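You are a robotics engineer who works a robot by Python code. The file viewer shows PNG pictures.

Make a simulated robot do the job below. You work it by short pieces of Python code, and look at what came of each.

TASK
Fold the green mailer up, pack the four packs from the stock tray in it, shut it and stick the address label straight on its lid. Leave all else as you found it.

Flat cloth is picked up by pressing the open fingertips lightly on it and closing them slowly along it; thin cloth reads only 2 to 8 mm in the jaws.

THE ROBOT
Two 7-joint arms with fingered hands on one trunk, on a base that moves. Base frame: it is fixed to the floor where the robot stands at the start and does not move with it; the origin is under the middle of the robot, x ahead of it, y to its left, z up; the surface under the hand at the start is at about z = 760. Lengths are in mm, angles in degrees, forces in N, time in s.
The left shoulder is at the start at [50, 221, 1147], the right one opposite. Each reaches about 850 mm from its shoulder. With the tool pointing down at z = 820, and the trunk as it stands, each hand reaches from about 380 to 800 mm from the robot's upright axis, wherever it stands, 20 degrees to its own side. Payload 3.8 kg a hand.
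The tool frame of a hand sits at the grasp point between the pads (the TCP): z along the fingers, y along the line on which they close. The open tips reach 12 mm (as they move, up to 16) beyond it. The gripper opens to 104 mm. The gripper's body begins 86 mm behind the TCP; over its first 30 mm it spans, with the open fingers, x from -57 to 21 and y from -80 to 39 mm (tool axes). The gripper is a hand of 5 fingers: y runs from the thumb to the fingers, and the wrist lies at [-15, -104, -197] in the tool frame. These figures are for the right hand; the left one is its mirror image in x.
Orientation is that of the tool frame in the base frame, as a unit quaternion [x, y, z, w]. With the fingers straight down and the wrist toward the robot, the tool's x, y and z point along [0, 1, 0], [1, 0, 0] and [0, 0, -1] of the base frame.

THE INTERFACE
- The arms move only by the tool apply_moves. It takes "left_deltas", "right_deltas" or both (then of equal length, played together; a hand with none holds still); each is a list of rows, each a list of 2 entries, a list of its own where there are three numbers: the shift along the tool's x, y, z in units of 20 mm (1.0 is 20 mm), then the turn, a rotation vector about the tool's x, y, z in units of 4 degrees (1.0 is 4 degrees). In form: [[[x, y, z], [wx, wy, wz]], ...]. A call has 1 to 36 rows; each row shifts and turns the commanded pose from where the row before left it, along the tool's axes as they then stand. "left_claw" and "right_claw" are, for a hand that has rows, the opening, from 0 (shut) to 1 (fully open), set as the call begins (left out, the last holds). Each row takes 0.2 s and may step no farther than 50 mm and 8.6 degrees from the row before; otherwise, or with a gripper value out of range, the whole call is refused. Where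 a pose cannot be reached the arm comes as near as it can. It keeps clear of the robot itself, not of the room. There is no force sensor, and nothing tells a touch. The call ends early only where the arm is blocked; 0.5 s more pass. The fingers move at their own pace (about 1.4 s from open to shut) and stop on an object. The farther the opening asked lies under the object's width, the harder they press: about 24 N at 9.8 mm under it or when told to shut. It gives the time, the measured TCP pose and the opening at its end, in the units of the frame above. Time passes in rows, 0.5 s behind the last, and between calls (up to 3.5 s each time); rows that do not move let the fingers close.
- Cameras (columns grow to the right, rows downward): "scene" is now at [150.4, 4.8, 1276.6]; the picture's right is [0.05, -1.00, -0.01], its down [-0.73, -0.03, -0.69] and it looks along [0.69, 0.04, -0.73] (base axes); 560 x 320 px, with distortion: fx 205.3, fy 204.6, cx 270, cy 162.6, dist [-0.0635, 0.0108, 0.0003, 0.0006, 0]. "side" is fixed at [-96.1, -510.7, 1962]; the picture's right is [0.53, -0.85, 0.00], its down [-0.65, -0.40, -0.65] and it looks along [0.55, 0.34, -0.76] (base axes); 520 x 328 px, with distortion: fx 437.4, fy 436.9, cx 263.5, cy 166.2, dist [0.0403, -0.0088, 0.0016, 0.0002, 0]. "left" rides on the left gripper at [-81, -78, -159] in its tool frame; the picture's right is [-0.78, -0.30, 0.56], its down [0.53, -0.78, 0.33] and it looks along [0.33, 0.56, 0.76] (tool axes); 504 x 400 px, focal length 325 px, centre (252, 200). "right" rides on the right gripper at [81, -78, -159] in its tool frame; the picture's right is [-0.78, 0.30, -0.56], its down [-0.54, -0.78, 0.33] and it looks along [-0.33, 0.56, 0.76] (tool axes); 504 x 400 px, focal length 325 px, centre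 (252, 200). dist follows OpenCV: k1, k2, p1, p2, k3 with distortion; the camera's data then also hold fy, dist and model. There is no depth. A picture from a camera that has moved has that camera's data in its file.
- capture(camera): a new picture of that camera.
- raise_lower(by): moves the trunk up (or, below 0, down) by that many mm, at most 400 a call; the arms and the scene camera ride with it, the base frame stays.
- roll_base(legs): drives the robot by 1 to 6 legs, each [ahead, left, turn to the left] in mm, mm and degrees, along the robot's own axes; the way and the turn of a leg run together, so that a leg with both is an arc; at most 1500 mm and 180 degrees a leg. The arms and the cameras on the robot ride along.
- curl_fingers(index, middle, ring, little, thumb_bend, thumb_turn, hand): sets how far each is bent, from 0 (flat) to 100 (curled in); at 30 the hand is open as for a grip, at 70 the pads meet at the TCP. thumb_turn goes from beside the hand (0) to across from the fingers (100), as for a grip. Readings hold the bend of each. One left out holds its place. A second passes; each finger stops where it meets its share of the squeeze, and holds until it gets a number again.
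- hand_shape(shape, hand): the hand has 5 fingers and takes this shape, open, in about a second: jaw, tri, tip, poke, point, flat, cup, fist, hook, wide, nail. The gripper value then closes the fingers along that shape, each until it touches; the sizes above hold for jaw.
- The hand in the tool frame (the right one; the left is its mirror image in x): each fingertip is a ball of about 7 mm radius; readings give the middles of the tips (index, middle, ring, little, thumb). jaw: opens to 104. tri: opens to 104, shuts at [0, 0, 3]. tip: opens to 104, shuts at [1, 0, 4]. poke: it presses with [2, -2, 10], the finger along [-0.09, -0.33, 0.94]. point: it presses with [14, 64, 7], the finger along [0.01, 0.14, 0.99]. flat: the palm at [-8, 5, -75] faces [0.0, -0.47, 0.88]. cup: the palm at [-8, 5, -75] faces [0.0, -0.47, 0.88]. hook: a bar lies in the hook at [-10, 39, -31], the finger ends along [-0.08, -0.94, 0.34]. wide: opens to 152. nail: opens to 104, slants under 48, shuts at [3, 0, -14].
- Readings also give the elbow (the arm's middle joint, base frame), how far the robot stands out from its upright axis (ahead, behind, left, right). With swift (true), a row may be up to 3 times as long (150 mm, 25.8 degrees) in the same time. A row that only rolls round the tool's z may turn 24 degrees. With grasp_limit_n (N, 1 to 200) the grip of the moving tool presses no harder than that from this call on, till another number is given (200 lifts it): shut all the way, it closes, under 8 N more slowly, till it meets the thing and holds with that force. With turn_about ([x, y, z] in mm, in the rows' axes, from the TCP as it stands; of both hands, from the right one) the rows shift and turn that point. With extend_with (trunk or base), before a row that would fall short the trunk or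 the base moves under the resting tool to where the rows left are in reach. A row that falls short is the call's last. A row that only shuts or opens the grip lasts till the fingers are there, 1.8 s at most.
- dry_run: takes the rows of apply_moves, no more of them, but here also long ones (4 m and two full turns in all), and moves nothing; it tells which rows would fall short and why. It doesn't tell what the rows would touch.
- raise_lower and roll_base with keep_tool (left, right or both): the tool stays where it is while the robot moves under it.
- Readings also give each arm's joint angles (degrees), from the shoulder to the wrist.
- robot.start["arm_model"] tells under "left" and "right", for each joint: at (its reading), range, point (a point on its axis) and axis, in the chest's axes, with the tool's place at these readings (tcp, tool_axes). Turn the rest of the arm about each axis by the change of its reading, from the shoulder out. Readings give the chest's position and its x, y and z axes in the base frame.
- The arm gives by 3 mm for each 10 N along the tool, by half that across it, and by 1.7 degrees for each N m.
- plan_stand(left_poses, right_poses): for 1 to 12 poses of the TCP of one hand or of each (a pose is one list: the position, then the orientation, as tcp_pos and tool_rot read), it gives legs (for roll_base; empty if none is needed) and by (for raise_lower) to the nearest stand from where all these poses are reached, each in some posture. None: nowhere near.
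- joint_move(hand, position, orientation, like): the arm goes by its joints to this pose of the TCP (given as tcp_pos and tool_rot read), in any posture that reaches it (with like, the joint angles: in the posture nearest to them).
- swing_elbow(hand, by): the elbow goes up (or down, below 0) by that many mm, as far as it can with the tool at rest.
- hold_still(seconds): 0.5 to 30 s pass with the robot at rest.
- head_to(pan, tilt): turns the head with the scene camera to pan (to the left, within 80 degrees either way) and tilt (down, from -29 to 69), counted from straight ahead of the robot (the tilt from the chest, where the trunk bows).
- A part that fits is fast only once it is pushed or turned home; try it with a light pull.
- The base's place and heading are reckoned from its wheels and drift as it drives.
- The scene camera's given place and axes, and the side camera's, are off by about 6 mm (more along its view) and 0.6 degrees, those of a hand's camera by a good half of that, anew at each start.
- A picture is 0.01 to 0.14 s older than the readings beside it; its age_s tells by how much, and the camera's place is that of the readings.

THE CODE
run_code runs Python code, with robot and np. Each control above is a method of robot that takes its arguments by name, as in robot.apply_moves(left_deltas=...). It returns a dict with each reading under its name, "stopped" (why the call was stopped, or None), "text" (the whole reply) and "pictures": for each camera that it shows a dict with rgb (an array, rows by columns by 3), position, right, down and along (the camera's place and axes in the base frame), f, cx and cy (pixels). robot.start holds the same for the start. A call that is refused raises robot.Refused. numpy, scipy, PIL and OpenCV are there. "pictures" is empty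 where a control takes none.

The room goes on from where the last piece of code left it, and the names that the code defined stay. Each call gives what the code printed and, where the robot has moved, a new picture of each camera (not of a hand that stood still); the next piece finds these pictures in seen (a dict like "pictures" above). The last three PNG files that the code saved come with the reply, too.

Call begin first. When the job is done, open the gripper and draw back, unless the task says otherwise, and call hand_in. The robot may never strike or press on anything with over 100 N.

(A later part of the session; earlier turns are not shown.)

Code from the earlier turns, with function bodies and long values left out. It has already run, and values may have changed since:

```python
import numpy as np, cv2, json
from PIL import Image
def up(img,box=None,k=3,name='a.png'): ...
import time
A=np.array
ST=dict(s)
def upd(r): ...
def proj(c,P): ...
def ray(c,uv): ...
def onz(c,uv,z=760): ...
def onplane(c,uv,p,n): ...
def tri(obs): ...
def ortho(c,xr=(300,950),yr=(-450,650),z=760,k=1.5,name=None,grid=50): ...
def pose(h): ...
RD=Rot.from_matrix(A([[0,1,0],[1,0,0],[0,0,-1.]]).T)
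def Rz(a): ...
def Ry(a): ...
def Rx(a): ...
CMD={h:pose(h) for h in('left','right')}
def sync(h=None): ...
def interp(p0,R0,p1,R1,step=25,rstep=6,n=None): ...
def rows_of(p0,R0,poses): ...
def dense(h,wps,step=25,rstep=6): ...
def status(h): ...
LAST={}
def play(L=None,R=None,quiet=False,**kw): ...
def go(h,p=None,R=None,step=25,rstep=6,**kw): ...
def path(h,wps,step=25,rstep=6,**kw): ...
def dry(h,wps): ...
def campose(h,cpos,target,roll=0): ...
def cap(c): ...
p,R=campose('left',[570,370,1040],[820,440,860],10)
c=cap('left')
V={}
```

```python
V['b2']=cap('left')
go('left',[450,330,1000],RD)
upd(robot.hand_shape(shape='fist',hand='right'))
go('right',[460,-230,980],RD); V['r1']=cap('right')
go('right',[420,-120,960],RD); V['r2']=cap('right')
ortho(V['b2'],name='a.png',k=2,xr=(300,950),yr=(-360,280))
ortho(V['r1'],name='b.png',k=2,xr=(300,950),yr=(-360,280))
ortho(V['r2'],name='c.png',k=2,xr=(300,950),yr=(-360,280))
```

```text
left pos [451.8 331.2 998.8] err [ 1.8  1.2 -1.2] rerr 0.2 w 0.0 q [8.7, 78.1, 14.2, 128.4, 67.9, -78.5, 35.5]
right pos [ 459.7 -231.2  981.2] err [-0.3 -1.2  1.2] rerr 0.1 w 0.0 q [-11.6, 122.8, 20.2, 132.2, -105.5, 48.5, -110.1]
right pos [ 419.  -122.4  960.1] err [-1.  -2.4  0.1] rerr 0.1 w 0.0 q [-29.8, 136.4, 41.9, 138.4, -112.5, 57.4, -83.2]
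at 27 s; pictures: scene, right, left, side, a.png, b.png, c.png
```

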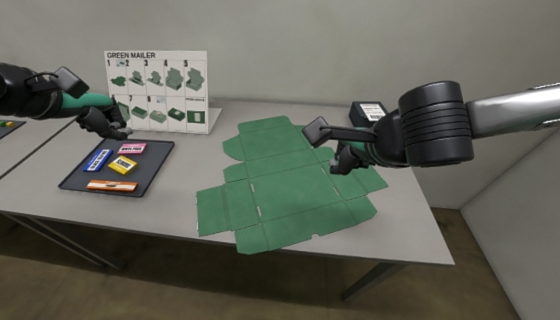

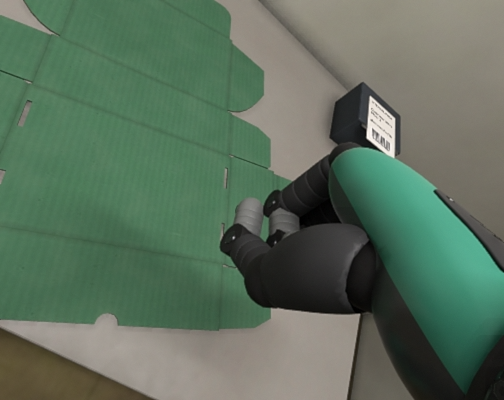

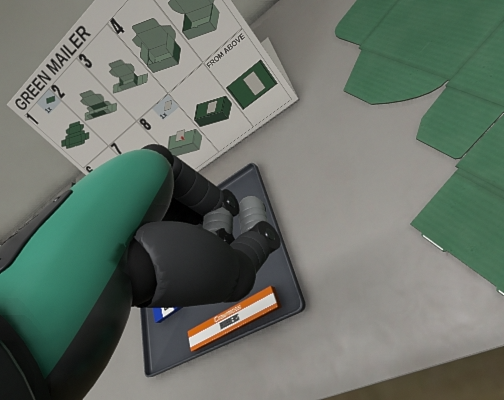

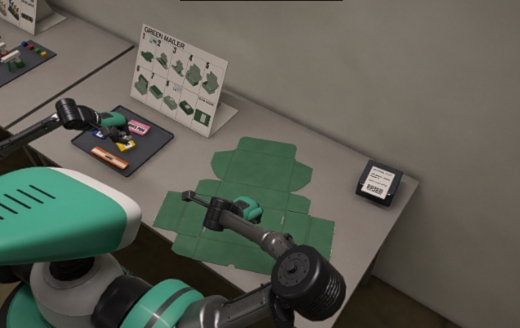

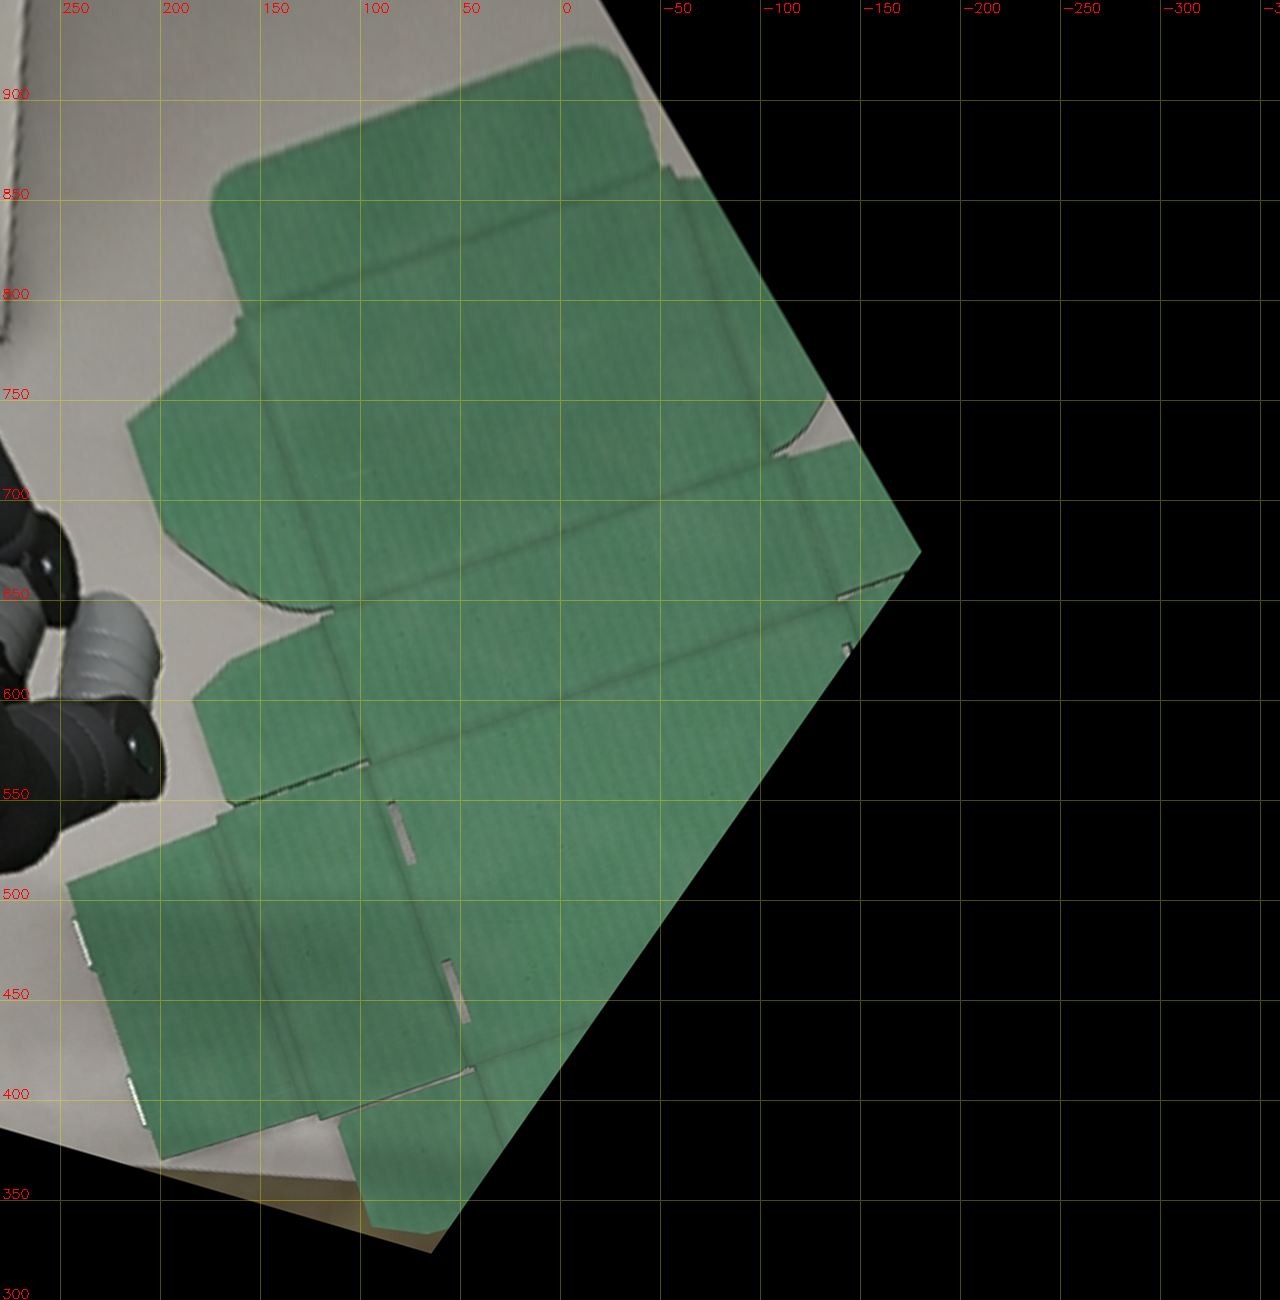

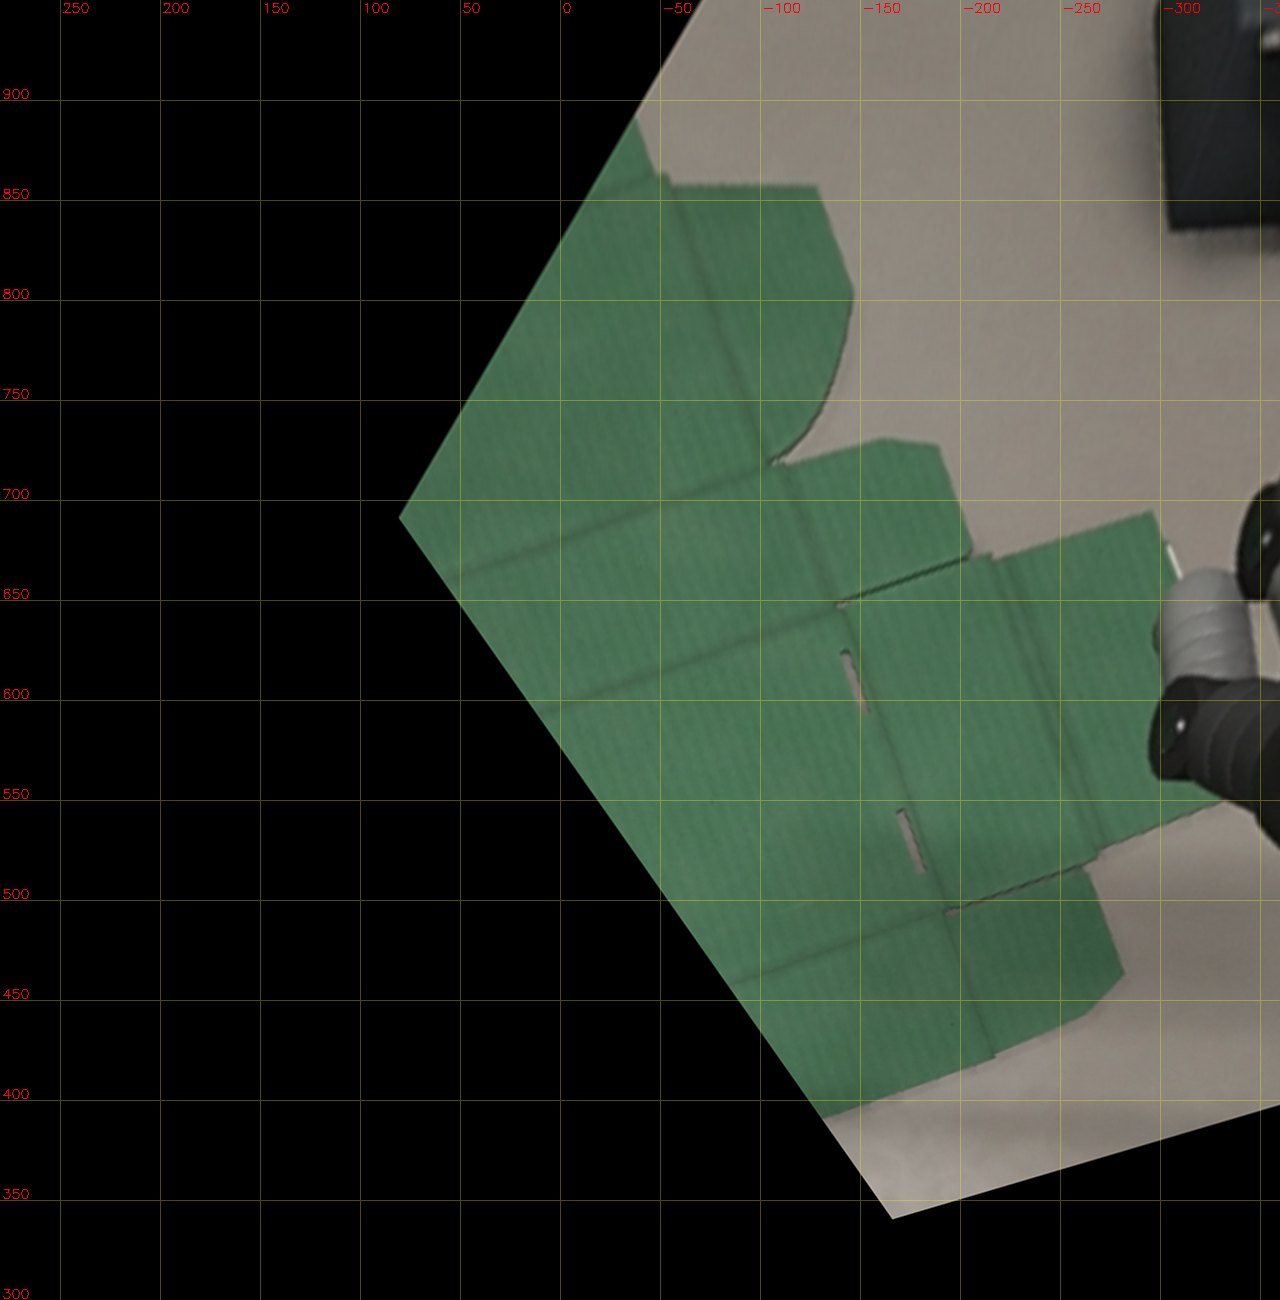

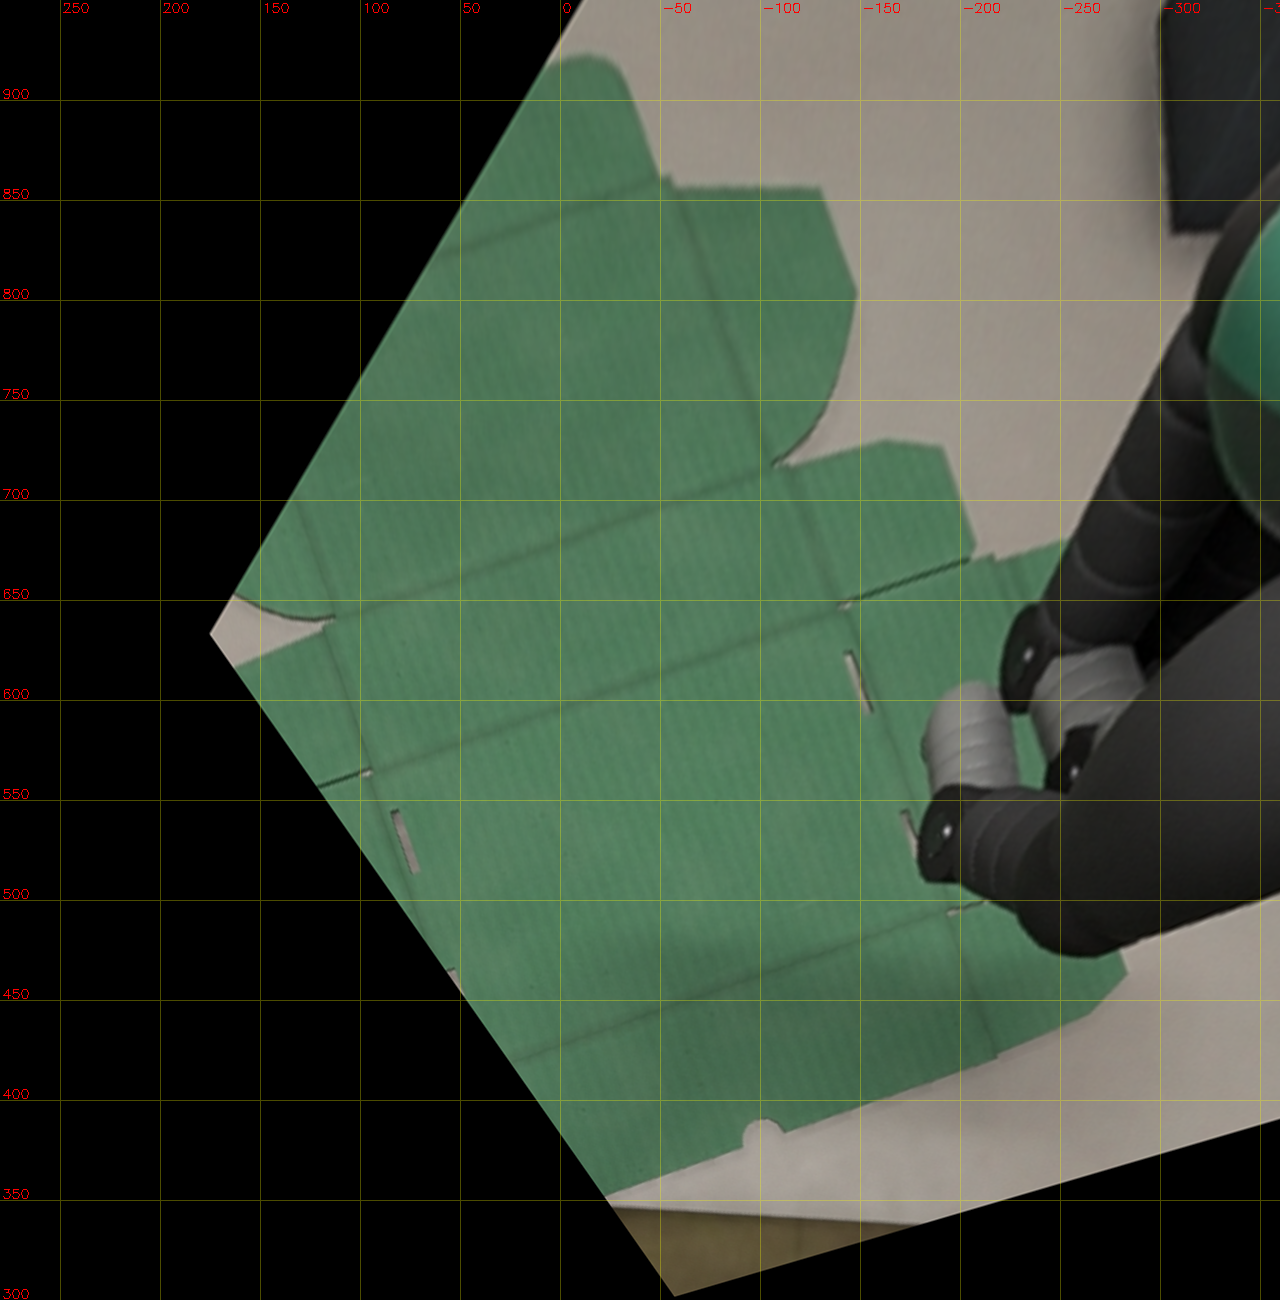

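```python
go('right',[450,-330,1000],RD)
for roll in (-20,0,20,40):
    p,R=campose('left',[400,430,900],[640,330,770],roll); print(roll,p.round(),R.as_matrix().T.round(2).tolist(), (p+R.apply([15,-104,-197])).round())
p,R=campose('left',[400,430,900],[640,280,770],20)
r=dry('left',[(p+A([0,0,100]),R),(p,R)])
```

```text
right pos [ 450.  -330.2 1000.7] err [ 0.  -0.2  0.7] rerr 0.1 w 0.0 q [-4.9, 83.5, 25.4, 128.5, -109.3, 73.5, -142.8]
-20 [539. 357. 785.] [[0.17, 0.52, -0.84], [0.93, 0.2, 0.31], [0.33, -0.83, -0.45]] [379. 507. 828.]
0 [542. 369. 783.] [[0.36, 0.69, -0.63], [0.89, -0.05, 0.45], [0.28, -0.72, -0.64]] [400. 526. 853.]
20 [548. 380. 784.] [[0.53, 0.77, -0.36], [0.81, -0.32, 0.5], [0.26, -0.55, -0.79]] [420. 534. 883.]
40 [554. 389. 789.] [[0.67, 0.73, -0.07], [0.68, -0.58, 0.45], [0.29, -0.35, -0.89]] [436. 530. 916.]
every row is in reach
left fingertips at the last pose, as now bent (base frame): [[523.0, 389.0, 833.0], [531.0, 399.0, 827.0], [538.0, 414.0, 824.0], [545.0, 424.0, 823.0], [537.0, 345.0, 821.0]]
at 29 s; pictures: scene, right, side
```

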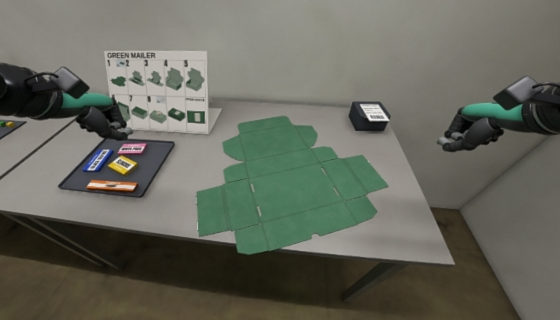

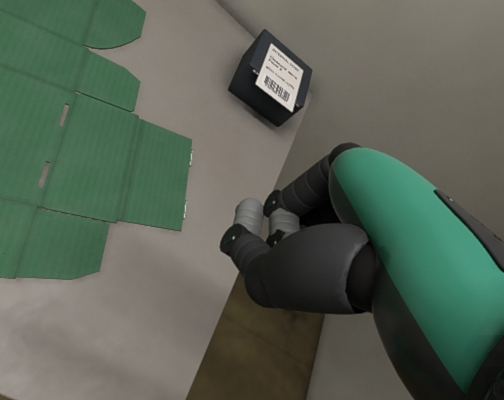

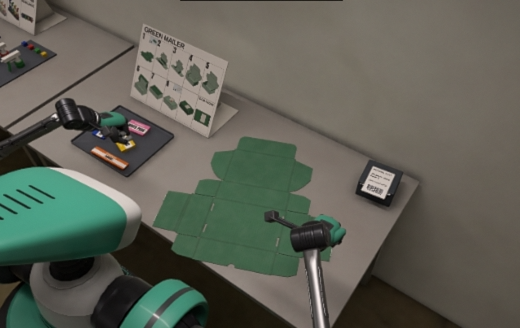

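```python
p,R=campose('left',[390,400,905],[640,230,800],30); print(p)
path('left',[(p+A([0,0,100]),R),(p,R)]); V['low']=cap('left'); up(V['low']['rgb'],(200,0,504,400),k=4)
```

```text
[539.56255079 317.79915028 812.45253269]
left pos [539.6 317.4 812.4] err [ 0.  -0.4 -0.1] rerr 0.2 w 0.0 q [19.2, 36.7, 5.5, 73.1, 107.7, -69.7, -72.9]
at 33 s; pictures: scene, left, side, a.png
```

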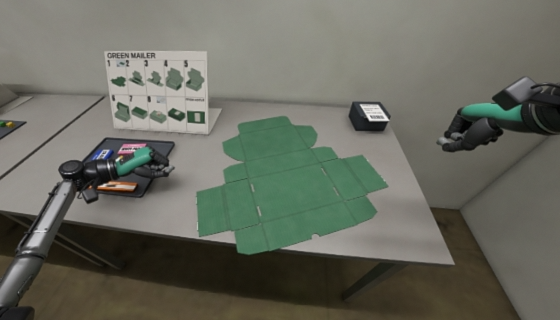

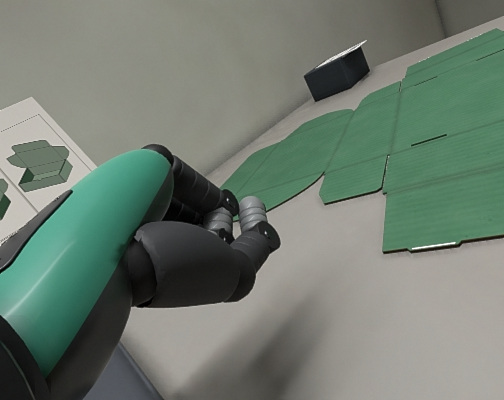

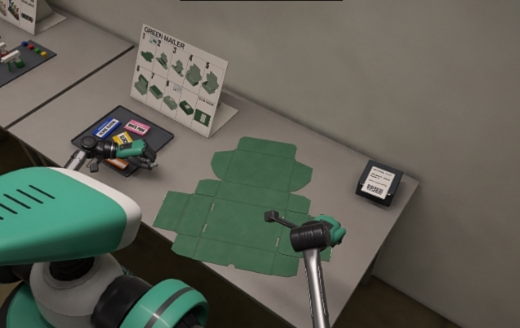

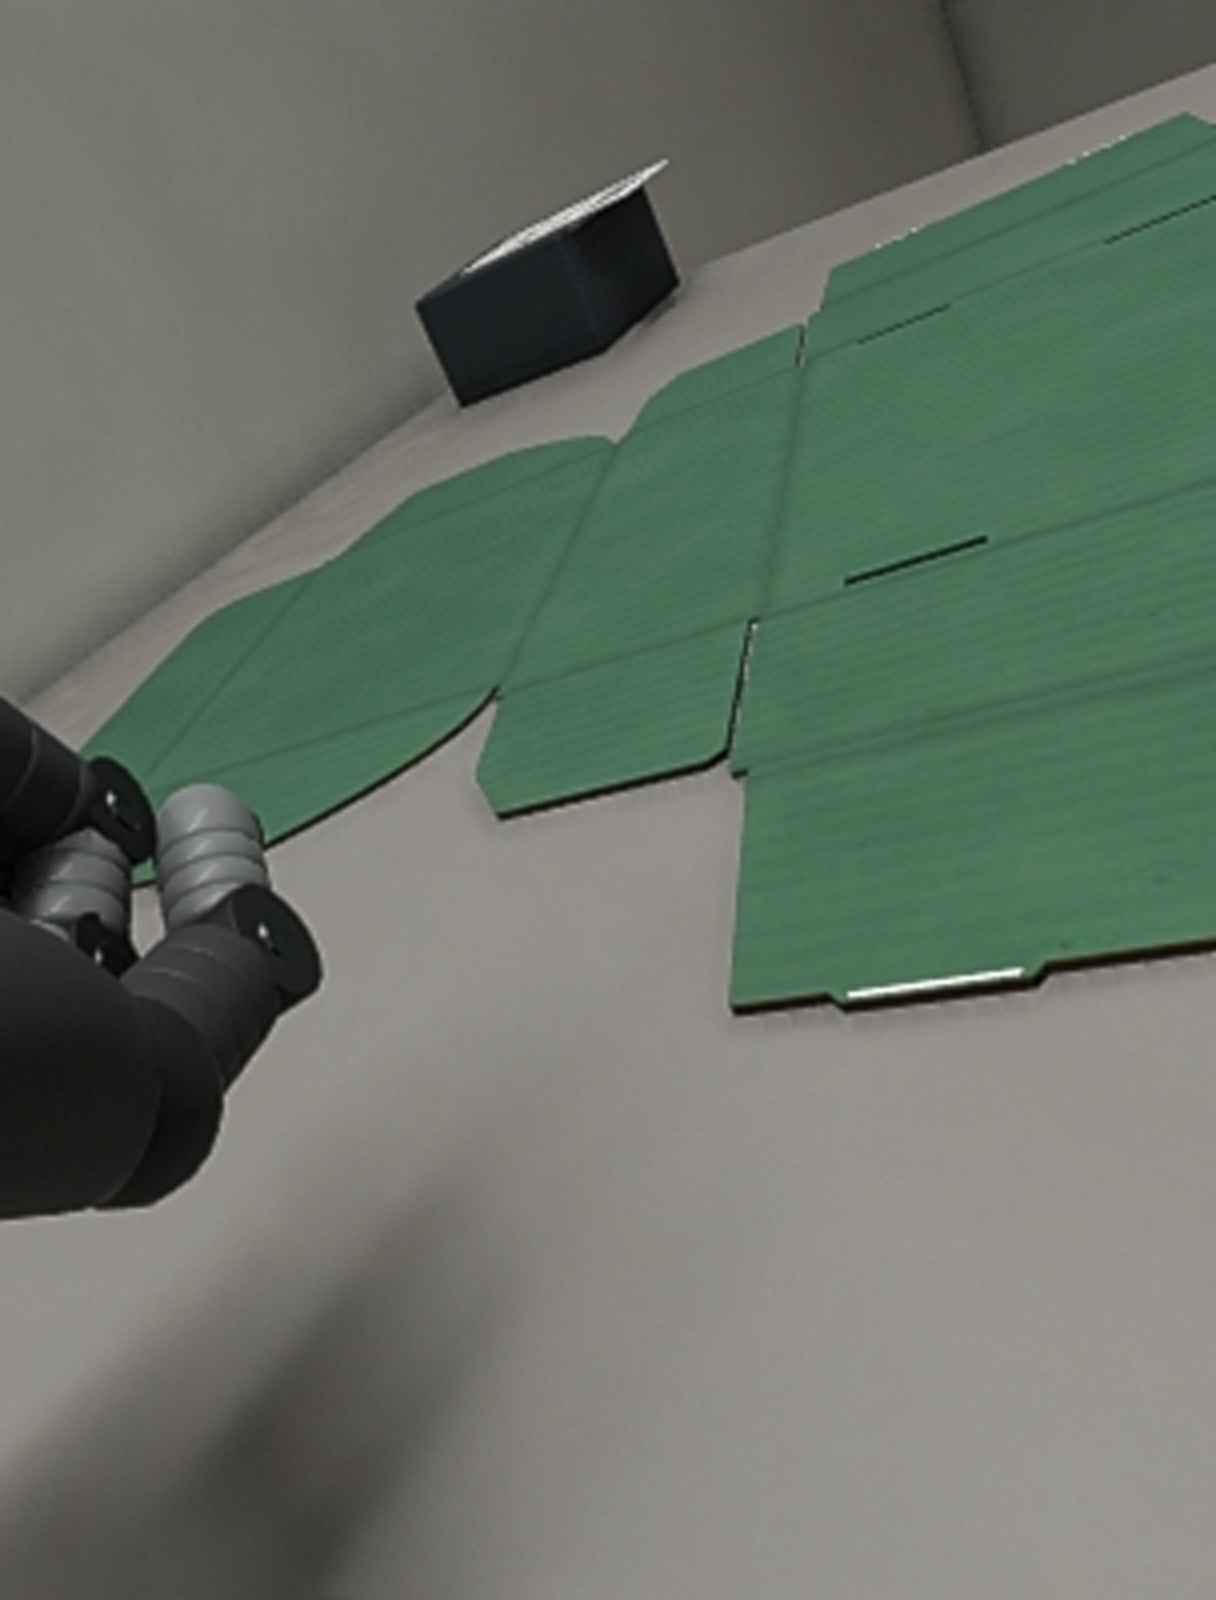

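```python
def zoom(c,box,k=4,name='a.png',grid=20,pts=None):
    im=c['rgb'][box[1]:box[3],box[0]:box[2]]
    im=cv2.resize(im,None,fx=k,fy=k,interpolation=cv2.INTER_CUBIC)
    f=lambda u,v:(int(round((u-box[0]+.5)*k)),int(round((v-box[1]+.5)*k)))
    if grid:
        for u in range(int(np.ceil(box[0]/grid))*grid,box[2],grid):
            x=f(u,0)[0]; cv2.line(im,(x,0),(x,8),(255,255,0),1); cv2.putText(im,str(u),(x-12,20),0,0.4,(255,255,0),1)
            for v in range(int(np.ceil(box[1]/grid))*grid,box[3],grid): cv2.circle(im,f(u,v),1,(255,255,0),-1)
        for v in range(int(np.ceil(box[1]/grid))*grid,box[3],grid):
            y=f(0,v)[1]; cv2.line(im,(0,y),(8,y),(255,255,0),1); cv2.putText(im,str(v),(10,y+4),0,0.4,(255,255,0),1)
    if pts is not None:
        for q in proj(c,A(pts,float).reshape(-1,3)): cv2.circle(im,f(*q),3,(255,0,0),1)
    if name: Image.fromarray(im).save(name)
    return im
# corner: low view vs ortho xy from b2
def fromortho(c,x,y,z=760): return proj(c,A([x,y,z]))
pairs={'inner flap back corner':((383,251.2),(508,247)),'ear outer':((324.5,203),(600,184)),'floor back-left':((388,154.5),(569.5,95.5)),'slot end':((411,144.3),(549,84.5)),'wall top':((383,192.5),(542,171.5)),'lid hinge':((323.5,172),(645,113.5))}
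for k,(uv,xy) in pairs.items():
    print(k,tri([(V['low'],uv),(V['b2'],fromortho(V['b2'],*xy))]))
```

```text
inner flap back corner (array([508.17182467, 246.81032515, 760.77459539]), [0.7598477313421548, 0.3465863919047829])
ear outer (array([599.02199162, 183.46441369, 761.22496729]), [0.1729589912709715, 0.13284233738417534])
floor back-left (array([568.78775638,  95.34753089, 761.21662874]), [0.02926776573663296, 0.035386649643532976])
slot end (array([547.47981075,  84.21009127, 763.15041961]), [0.07373817755838451, 0.025907101119528934])
wall top (array([541.56831011, 171.21221337, 760.89720368]), [0.04444730331856955, 0.008986523092150096])
lid hinge (array([644.67744289, 113.47510819, 760.70476011]), [0.1740851827128048, 0.12634165185823154])
at 33 s; pictures: none, as the robot has not moved
```

```python
go('left',CMD['left'][0]+A([0,0,120])); go('left',[500,280,980],RD)
t0=time.time()
FD=[]
for sh in ['jaw','tri','tip','poke','point','flat','cup','hook','wide','nail','fist']:
    r=upd(robot.hand_shape(shape=sh,hand='right')); print(sh,r['right_bend'],r['right_fingertips']); FD.append((r['right_bend'],r['right_fingertips']))
print(time.time()-t0)
upd(robot.hand_shape(shape='flat',hand='right'))
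for b in (0,15,30,45,60,70,85,100):
    r=upd(robot.curl_fingers(index=b,middle=b,ring=b,little=b,thumb_bend=b,thumb_turn=0,hand='right')); print(r['right_bend'],r['right_fingertips']); FD.append((r['right_bend'],r['right_fingertips']))
upd(robot.hand_shape(shape='flat',hand='right'))
for tb,tt in ((0,50),(50,50),(0,100),(30,100),(50,100),(70,100),(100,100)):
    r=upd(robot.curl_fingers(index=0,middle=0,ring=0,little=0,thumb_bend=tb,thumb_turn=tt,hand='right')); print(r['right_bend'],r['right_fingertips'][4]); FD.append((r['right_bend'],r['right_fingertips']))
print(time.time()-t0)
```

```text
left pos [539.6 318.1 931.8] err [ 0.   0.3 -0.7] rerr 0.2 w 0.0 q [20.8, 43.8, 9.0, 87.0, 107.3, -70.3, -54.8]
left pos [500.  279.1 979.3] err [ 0.  -0.9 -0.7] rerr 0.3 w 0.0 q [40.9, 60.3, -18.9, 121.8, 52.7, -88.0, 36.3]
jaw [33.0, 37.0, 36.0, 42.0, 33.0, 95.0] [[5.8, 53.6, 3.9], [-10.8, 50.2, 5.6], [-28.2, 50.8, 1.8], [-43.8, 46.1, -13.3], [3.2, -56.5, 2.5]]
tri [32.0, 30.0, 92.0, 92.0, 34.0, 98.0] [[8.4, 53.3, 4.4], [-9.6, 58.6, 3.4], [-26.1, -7.0, -49.8], [-36.6, -9.2, -55.0], [0.4, -59.3, 0.8]]
tip [31.0, 90.0, 95.0, 96.0, 34.0, 98.0] [[-0.3, 55.8, 2.8], [-9.1, -3.3, -43.0], [-25.5, -6.5, -55.4], [-36.5, -7.6, -61.0], [0.4, -59.3, 0.8]]
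poke [66.0, 92.0, 93.0, 92.0, 100.0, 94.0] [[0.8, 6.5, 5.7], [-8.8, -2.3, -45.4], [-25.3, -6.9, -52.0], [-37.5, -8.1, -56.0], [11.1, 1.2, -38.2]]
point [25.0, 96.0, 96.0, 96.0, 99.0, 58.0] [[13.8, 66.3, -2.4], [-9.3, -8.2, -52.2], [-26.2, -8.8, -56.6], [-38.4, -11.6, -61.5], [18.9, 32.2, -27.3]]
flat [2.0, 6.0, 4.0, 15.0, 34.0, 26.0] [[10.5, 95.0, -23.0], [-11.5, 97.2, -11.1], [-31.7, 93.8, -17.5], [-54.8, 66.6, -27.6], [42.8, 55.4, -48.0]]
cup [0.0, 0.0, 0.0, 0.0, 33.0, 12.0] [[20.2, 99.3, -27.9], [-10.2, 109.2, -22.4], [-37.9, 101.1, -26.8], [-63.9, 75.9, -39.2], [51.1, 43.3, -36.2]]
hook [57.0, 50.0, 54.0, 60.0, 78.0, 15.0] [[7.9, 34.6, -14.7], [-9.4, 39.0, -8.9], [-29.0, 34.3, -13.8], [-48.3, 26.9, -28.0], [48.5, 49.0, -42.0]]
wide [16.0, 18.0, 18.0, 3.0, 0.0, 76.0] [[6.2, 80.0, -12.3], [-11.2, 81.2, -11.7], [-27.4, 77.1, -12.3], [-46.2, 74.8, -33.8], [11.0, -76.4, -8.1]]
nail [30.0, 90.0, 92.0, 91.0, 33.0, 96.0] [[0.3, 58.6, 2.1], [-8.8, -2.5, -42.7], [-25.7, -6.6, -49.7], [-37.1, -7.6, -55.3], [2.5, -59.8, 0.8]]
fist [99.0, 96.0, 98.0, 96.0, 88.0, 63.0] [[6.4, -5.0, -57.1], [-10.0, -6.6, -52.3], [-24.5, -9.3, -58.7], [-37.7, -10.4, -61.3], [22.7, 21.4, -20.0]]
11.601219892501831
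[0.0, 0.0, 0.0, 1.0, 33.0, 6.0] [[12.2, 95.5, -24.7], [-10.9, 105.5, -19.7], [-33.0, 98.1, -23.8], [-54.7, 74.5, -36.1], [102.9, -5.4, -69.2]]
[15.0, 15.0, 14.0, 14.0, 19.0, 0.0] [[8.9, 78.9, -7.8], [-10.8, 84.0, -3.3], [-29.8, 81.8, -8.8], [-50.3, 67.5, -27.1], [107.7, -39.5, -85.9]]
[31.0, 29.0, 30.0, 30.0, 29.0, 1.0] [[5.1, 56.8, 2.6], [-11.1, 60.4, 3.7], [-28.0, 60.2, -0.1], [-47.1, 56.3, -18.5], [108.1, -28.2, -79.9]]
[38.0, 45.0, 45.0, 45.0, 38.0, 10.0] [[7.1, 47.4, 3.9], [-10.4, 40.3, 4.3], [-28.0, 40.1, 0.2], [-48.3, 40.5, -12.1], [103.1, -9.6, -77.3]]
[60.0, 60.0, 60.0, 59.0, 41.0, 9.0] [[5.4, 20.1, 4.0], [-11.2, 19.7, 3.8], [-26.8, 21.6, 0.0], [-49.3, 23.1, -12.5], [95.7, 7.9, -72.1]]
[69.0, 70.0, 70.0, 70.0, 35.0, 10.0] [[6.5, 7.1, 4.4], [-11.5, 7.0, 4.2], [-26.8, 8.0, 0.1], [-50.1, 7.3, -13.4], [94.0, 15.6, -66.7]]
[75.0, 80.0, 80.0, 80.0, 89.0, 15.0] [[5.5, -4.3, -3.5], [-9.9, -12.3, -14.1], [-24.0, -14.1, -18.2], [-40.5, -11.6, -26.2], [72.3, 33.1, -57.1]]
[82.0, 91.0, 91.0, 90.0, 100.0, 9.0] [[4.0, -15.9, -17.5], [-9.3, -19.6, -38.7], [-23.1, -23.3, -45.1], [-36.7, -21.1, -45.6], [39.2, 44.2, -52.8]]
[0.0, 1.0, 0.0, 0.0, 9.0, 34.0] [82.8, -22.3, -27.2]
[0.0, 1.0, 0.0, 0.0, 15.0, 46.0] [70.3, -43.6, -17.3]
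[0.0, 1.0, 0.0, 0.0, 3.0, 84.0] [21.6, -80.1, -9.0]
[0.0, 1.0, 0.0, 0.0, 31.0, 98.0] [-0.3, -58.8, 2.2]
[0.0, 1.0, 0.0, 0.0, 32.0, 100.0] [-2.1, -50.2, 3.4]
[0.0, 1.0, 0.0, 0.0, 32.0, 100.0] [-1.6, -18.2, 5.5]
[0.0, 1.0, 0.0, 0.0, 78.0, 89.0] [3.7, 15.8, -3.5]
30.4258451461792
at 70 s; pictures: scene, right, left, side
```

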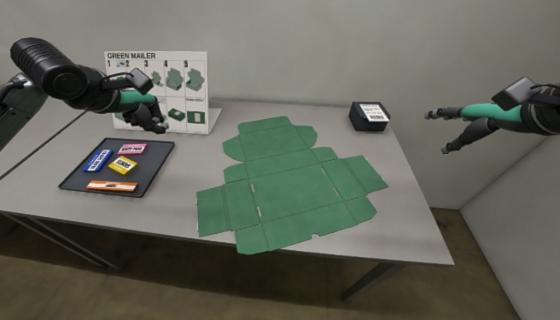

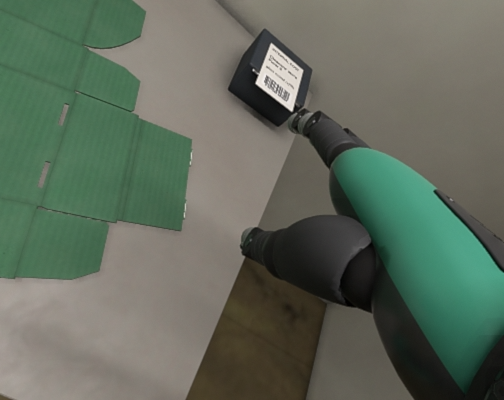

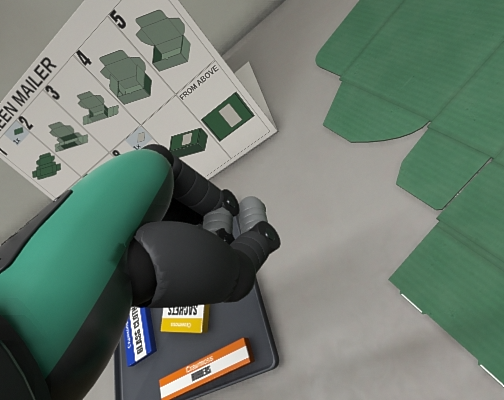

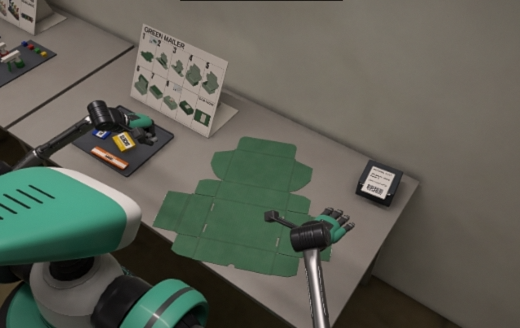

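```python
go('right',[520,-260,980],RD)
p,R=campose('left',[500,90,1080],[560,-260,1030],20); print(p,R.as_matrix().T.round(2),(p+R.apply([15,-104,-197])).round())
r=dry('left',[(p,R)])
```

```text
right pos [ 519.3 -261.7  980.7] err [-0.7 -1.7  0.7] rerr 0.1 w 50.1 q [-23.0, 122.0, 27.6, 118.3, -101.7, 46.5, -121.4]
[ 541.36267939  -89.85070669 1019.71880845] [[ 0.95 -0.14 -0.28]
 [ 0.12 -0.65  0.75]
 [-0.29 -0.74 -0.6 ]] [ 600.  122. 1057.]
every row is in reach
left fingertips at the last pose, as now bent (base frame): [[553.0, -43.0, 1052.0], [567.0, -43.0, 1047.0], [583.0, -40.0, 1043.0], [595.0, -38.0, 1042.0], [531.0, -84.0, 1051.0]]
at 71 s; pictures: scene, right, side
```

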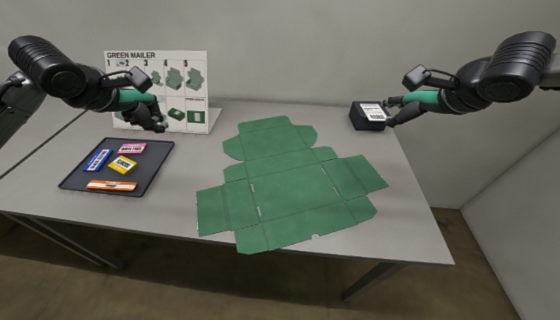

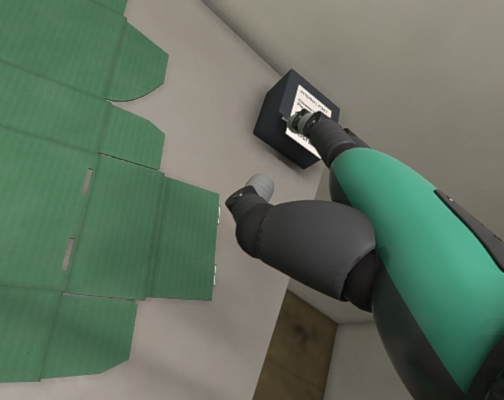

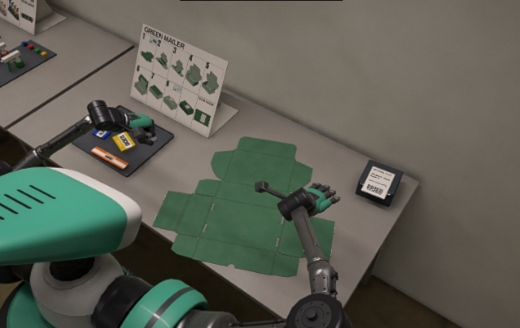

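```python
p,R=campose('left',[500,70,1070],[660,-260,1020],20); print(p,(p+R.apply([15,-104,-197])).round())
go('left',p,R)
def settle(t=1.0): return upd(robot.hold_still(seconds=t))
def toolview(c,h,xoff=0,k=2.5,yr=(-150,130),zr=(-230,40)):
    p,R=pose(h); ys=np.arange(yr[0],yr[1],1/k); zs=np.arange(zr[0],zr[1],1/k)
    Y,Z=np.meshgrid(ys,zs); P=np.stack([np.full_like(Y,xoff),Y,Z],-1)
    uv=proj(c,(p+R.apply(P.reshape(-1,3))).reshape(P.shape)).astype(np.float32)
    im=cv2.remap(c['rgb'],uv[...,0],uv[...,1],cv2.INTER_CUBIC); im=np.clip(255*(im/255.)**0.7,0,255).astype(np.uint8); o=im.copy()
    for y in range(-140,130,20):
        q=int((y-yr[0])*k); cv2.line(o,(q,0),(q,2000),(255,255,0),1); cv2.putText(im,str(y),(q,12),0,0.35,(255,0,0),1)
    for z in range(-220,40,20):
        q=int((z-zr[0])*k); cv2.line(o,(0,q),(2000,q),(255,255,0),1); cv2.putText(im,str(z),(0,q),0,0.35,(255,0,0),1)
    return cv2.addWeighted(im,.75,o,.25,0)
ims=[]; SH={}
for sh in ['point','poke','jaw','nail']:
    upd(robot.hand_shape(shape=sh,hand='right')); r=settle(1.5); SH[sh]=A(r['right_fingertips']); print(sh,r['right_bend'],r['right_fingertips'])
    ims.append(toolview(cap('left'),'right',6))
Image.fromarray(np.vstack([np.hstack(ims[:2]),np.hstack(ims[2:])])).save('a.png')
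```

```text
[ 589.83931311  -91.50182051 1010.52706673] [ 587.  129. 1047.]
left pos [ 590.6  -91.1 1011.8] err [0.8 0.4 1.3] rerr 0.3 w 0.0 q [56.7, 6.4, -27.2, 65.4, 103.6, -62.3, -53.0]
point [29.0, 100.0, 100.0, 100.0, 98.0, 87.0] [[13.0, 63.1, -0.3], [-10.4, -6.5, -57.8], [-24.8, -9.6, -63.9], [-36.8, -9.9, -67.2], [18.2, 30.9, -26.9]]
poke [71.0, 93.0, 95.0, 96.0, 100.0, 100.0] [[1.8, -0.7, 2.6], [-8.6, -4.5, -47.0], [-24.9, -7.6, -54.9], [-37.0, -8.6, -61.3], [6.8, -2.7, -40.8]]
jaw [30.0, 30.0, 30.0, 31.0, 34.0, 97.0] [[5.9, 58.1, 3.1], [-11.3, 59.5, 4.3], [-27.9, 59.9, 0.7], [-43.4, 57.1, -19.2], [-0.3, -60.2, 1.3]]
nail [31.0, 93.0, 95.0, 96.0, 34.0, 97.0] [[0.7, 57.4, 1.8], [-9.6, -4.1, -46.9], [-25.3, -7.3, -54.9], [-35.5, -8.2, -62.1], [0.8, -60.4, 1.0]]
at 86 s; pictures: scene, right, left, side, a.png
```

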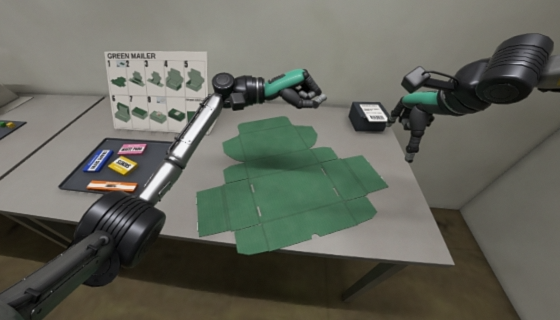

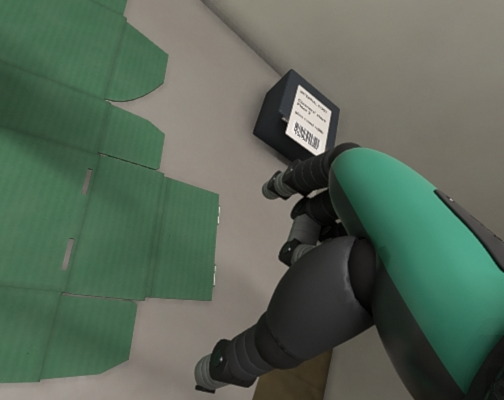

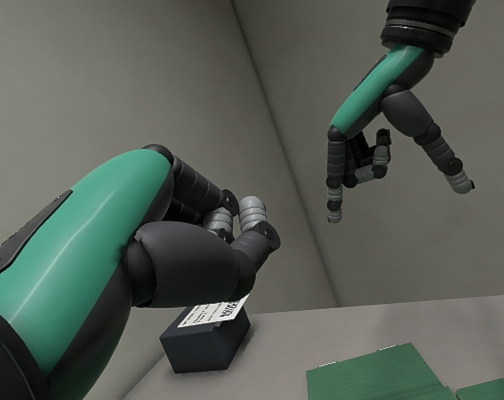

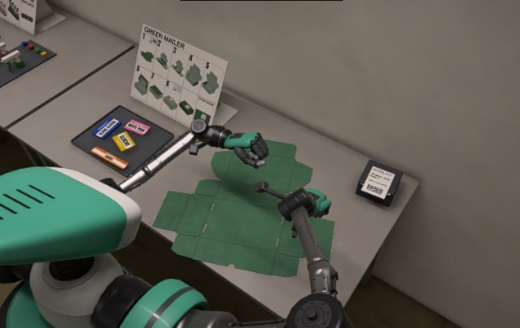

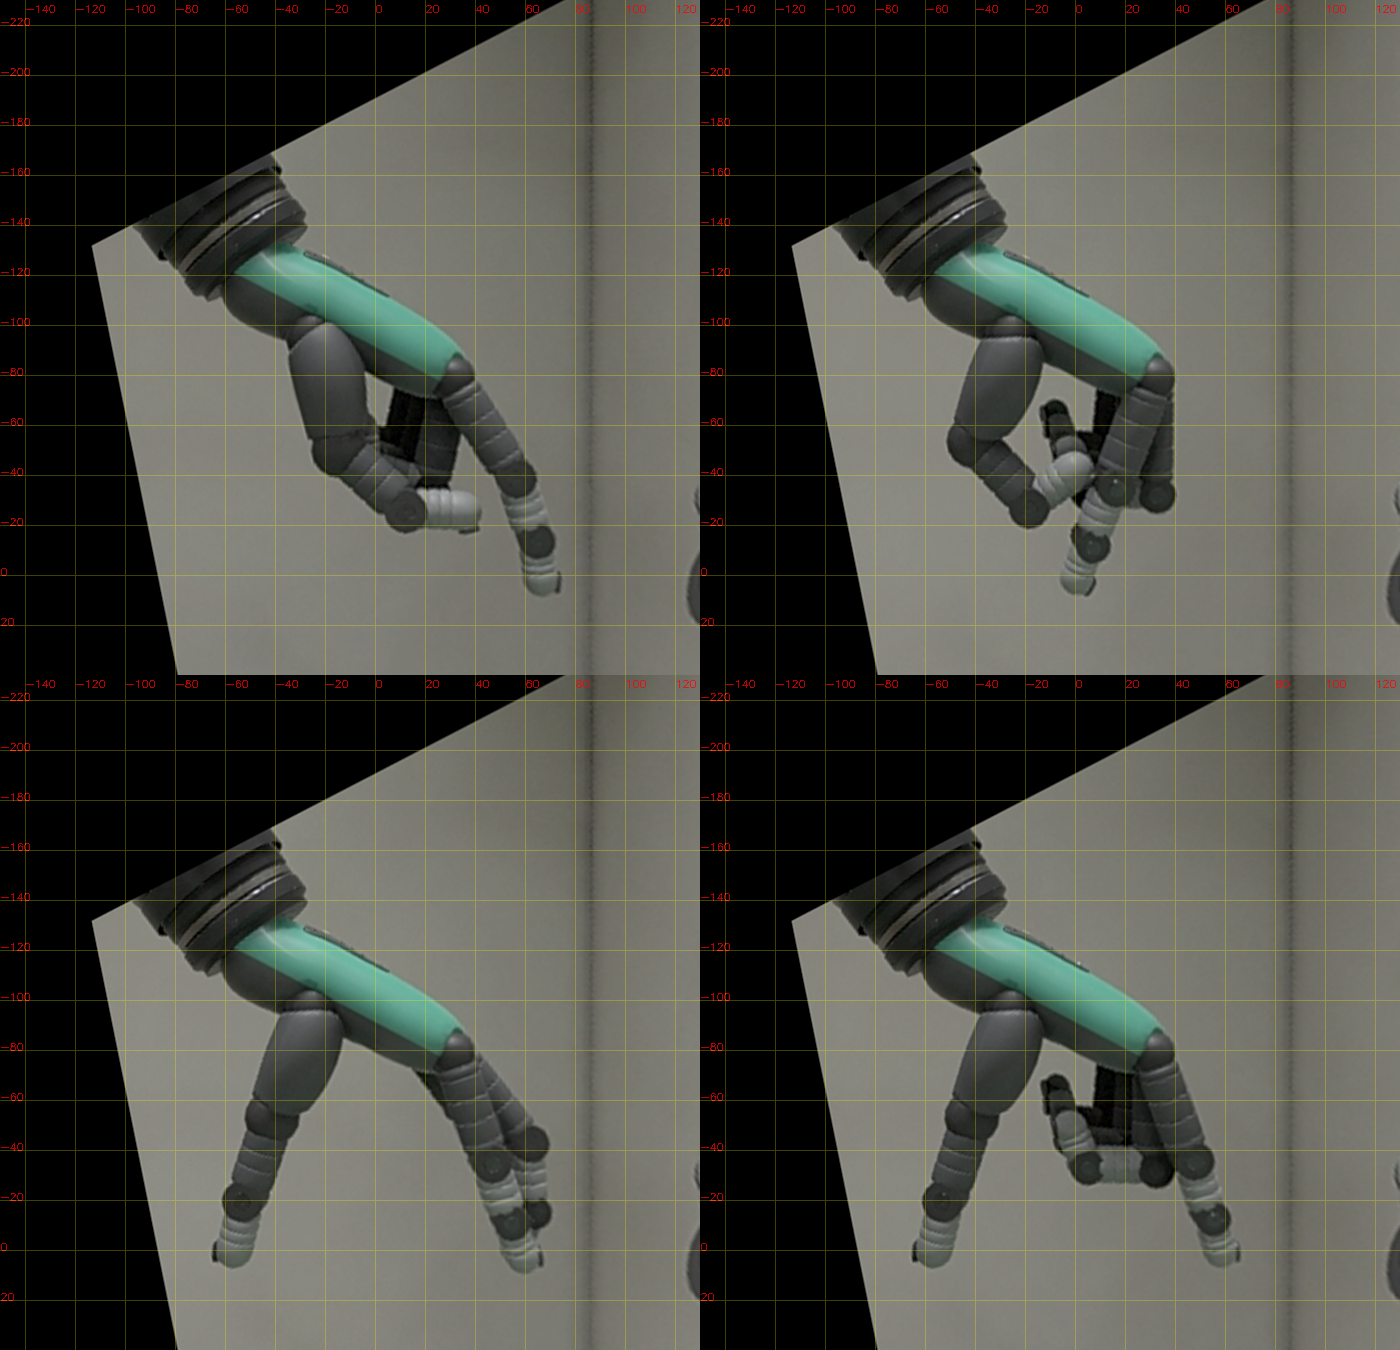

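```python
go('left',[500,250,980],RD)
for h in('left','right'): upd(robot.hand_shape(shape='poke',hand=h))
r=settle(1.5); print(r['left_fingertips'],r['right_fingertips'])
SG={'left':1,'right':-1}
def HR(yaw,pitch=0,roll=0):
    "yaw: heading of tool y; pitch>0 tilts the fingers forward; roll about the heading"
    return Rz(yaw)*Rx(roll)*Ry(-pitch)*RD
def tips(h):
    p,R=pose(h); return p+R.apply(A(ST[h+'_fingertips']))
POKE={'right':A([1.8,-0.7,2.8]),'left':A([-1.8,-0.7,2.8])}
TIP=dict(POKE)
def T(h,P,R,off=None): return (A(P,float)-R.apply(TIP[h] if off is None else off),R)
BX={'c':A([531.5,-48.5,760.]),'yaw':19.3}
def B(u,v,w=0): return BX['c']+Rz(BX['yaw']).apply([u,v,w])
def Binv(P): return Rz(-BX['yaw']).apply(A(P)-BX['c'])
def both(Lw,Rw,step=25,rstep=6,**kw):
    L=[];R=[]; l0=CMD['left']; r0=CMD['right']
    for l,r in zip(Lw,Rw):
        l=l or l0; r=r or r0
        n=max(len(interp(*l0,*l,step,rstep)),len(interp(*r0,*r,step,rstep)))
        L+=interp(*l0,*l,n=n); R+=interp(*r0,*r,n=n); l0,r0=l,r
    return play(L,R,**kw)
RL=HR(-35,20); RR=HR(45,20)
both([T('left',B(0,90,120),RL),T('left',B(0,90,25),RL)],[T('right',B(0,-90,120),RR),T('right',B(0,-90,25),RR)])
print(tips('left')[0],tips('right')[0],ST['left_elbow'],ST['right_elbow'])
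```

```text
left pos [500.4 249.8 979.4] err [ 0.4 -0.2 -0.6] rerr 0.5 w 0.0 q [49.5, 61.3, -29.7, 122.9, 53.1, -87.2, 43.0]
[[-0.8, 0.2, 3.4], [8.6, -3.5, -46.5], [24.6, -6.7, -54.4], [36.8, -9.0, -60.5], [-6.0, -2.7, -41.1]] [[1.6, 0.4, 2.6], [-8.9, -3.7, -47.2], [-24.9, -6.8, -54.3], [-36.8, -8.0, -61.9], [5.8, -3.1, -40.8]]
left pos [503.1  37.  835.4] err [ 0.6 -1.1 47.5] rerr 0.3 w 0.0 q [35.6, 42.8, -50.0, 118.0, 24.3, -46.6, 29.0]
right pos [ 561.  -135.7  850.3] err [-1.3 -0.8 62.4] rerr 0.2 w 0.3 q [-67.5, 126.6, 47.0, 103.3, -136.0, 1.2, -131.7]
[503.76121009  35.57619322 832.27340833] [ 560.76386016 -133.68097158  847.98747709] [174.0, 402.3, 954.7] [239.7, -442.6, 1175.5]
at 99 s; pictures: scene, right, left, side
```

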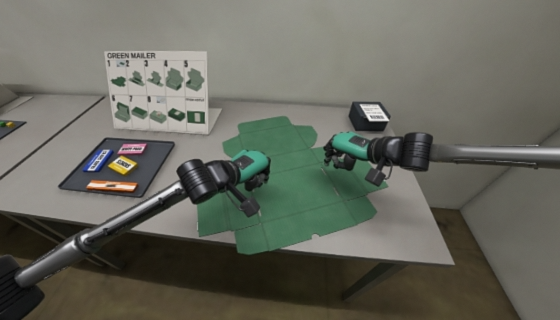

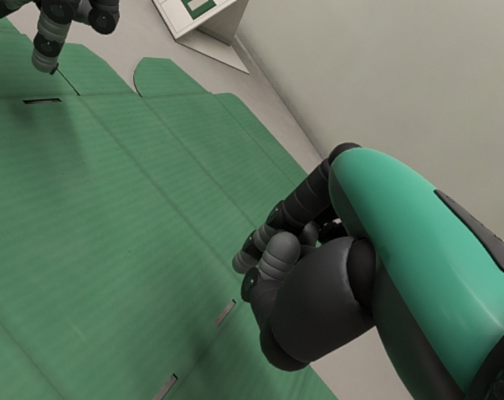

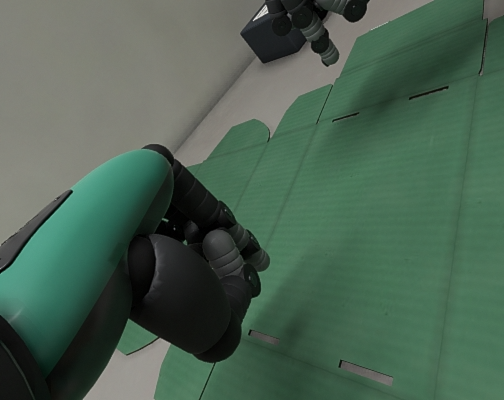

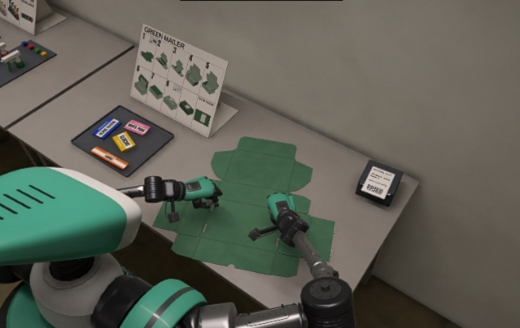

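```python
print(LAST['r']['text'])
```

```text
clock: 99.3
left_tcp_pos: [503.1, 37.0, 835.4]
left_tool_rot: [0.873, 0.456, 0.082, 0.154]
left_width: 0.0
left_shape: poke
left_bend: [71.0, 93.0, 95.0, 96.0, 100.0, 100.0]
left_fingertips: [[-0.8, 0.2, 3.4], [8.6, -3.5, -46.5], [24.6, -6.7, -54.4], [36.8, -9.0, -60.5], [-6.0, -2.7, -41.1]]
left_joint angles: [35.6, 42.8, -50.0, 118.0, 24.3, -46.6, 29.0]
left_elbow: [174.0, 402.3, 954.7]
right_tcp_pos: [561.0, -135.7, 850.3]
right_tool_rot: [0.377, 0.91, 0.159, 0.067]
right_width: 0.3
right_shape: poke
right_bend: [71.0, 93.0, 95.0, 96.0, 100.0, 100.0]
right_fingertips: [[1.6, 0.4, 2.6], [-8.9, -3.7, -47.2], [-24.9, -6.8, -54.3], [-36.8, -8.0, -61.9], [5.8, -3.1, -40.8]]
right_joint angles: [-67.5, 126.6, 47.0, 103.3, -136.0, 1.2, -131.7]
right_elbow: [239.7, -442.6, 1175.5]
right hand out of reach, approached as far as the arm can: row 12 (row 12: joint 1, 5 at its end (1 is at the shoulder); short by 13.0 mm and 0.0 degrees)
left joints allow a turn about the tool's z of: [210.0, -110.0]
right joints allow a turn about the tool's z of: [0.0, -50.0]
trunk travel left (down, up): [-225.0, 231.0]
robot x, y, heading: [-0.2, 1.1, 0.2]
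stands out: [606.0, 316.0, 478.0, 522.0]
chest position: [12.0, -0.1, 1152.3]
chest axes: [[0.9899, 0.0, -0.1414], [0.0, 1.0, 0.0001], [0.1414, -0.0001, 0.9899]]
head pan, tilt: [3.1, 38.6]
at 99 s; pictures: none, as the robot has not moved
```

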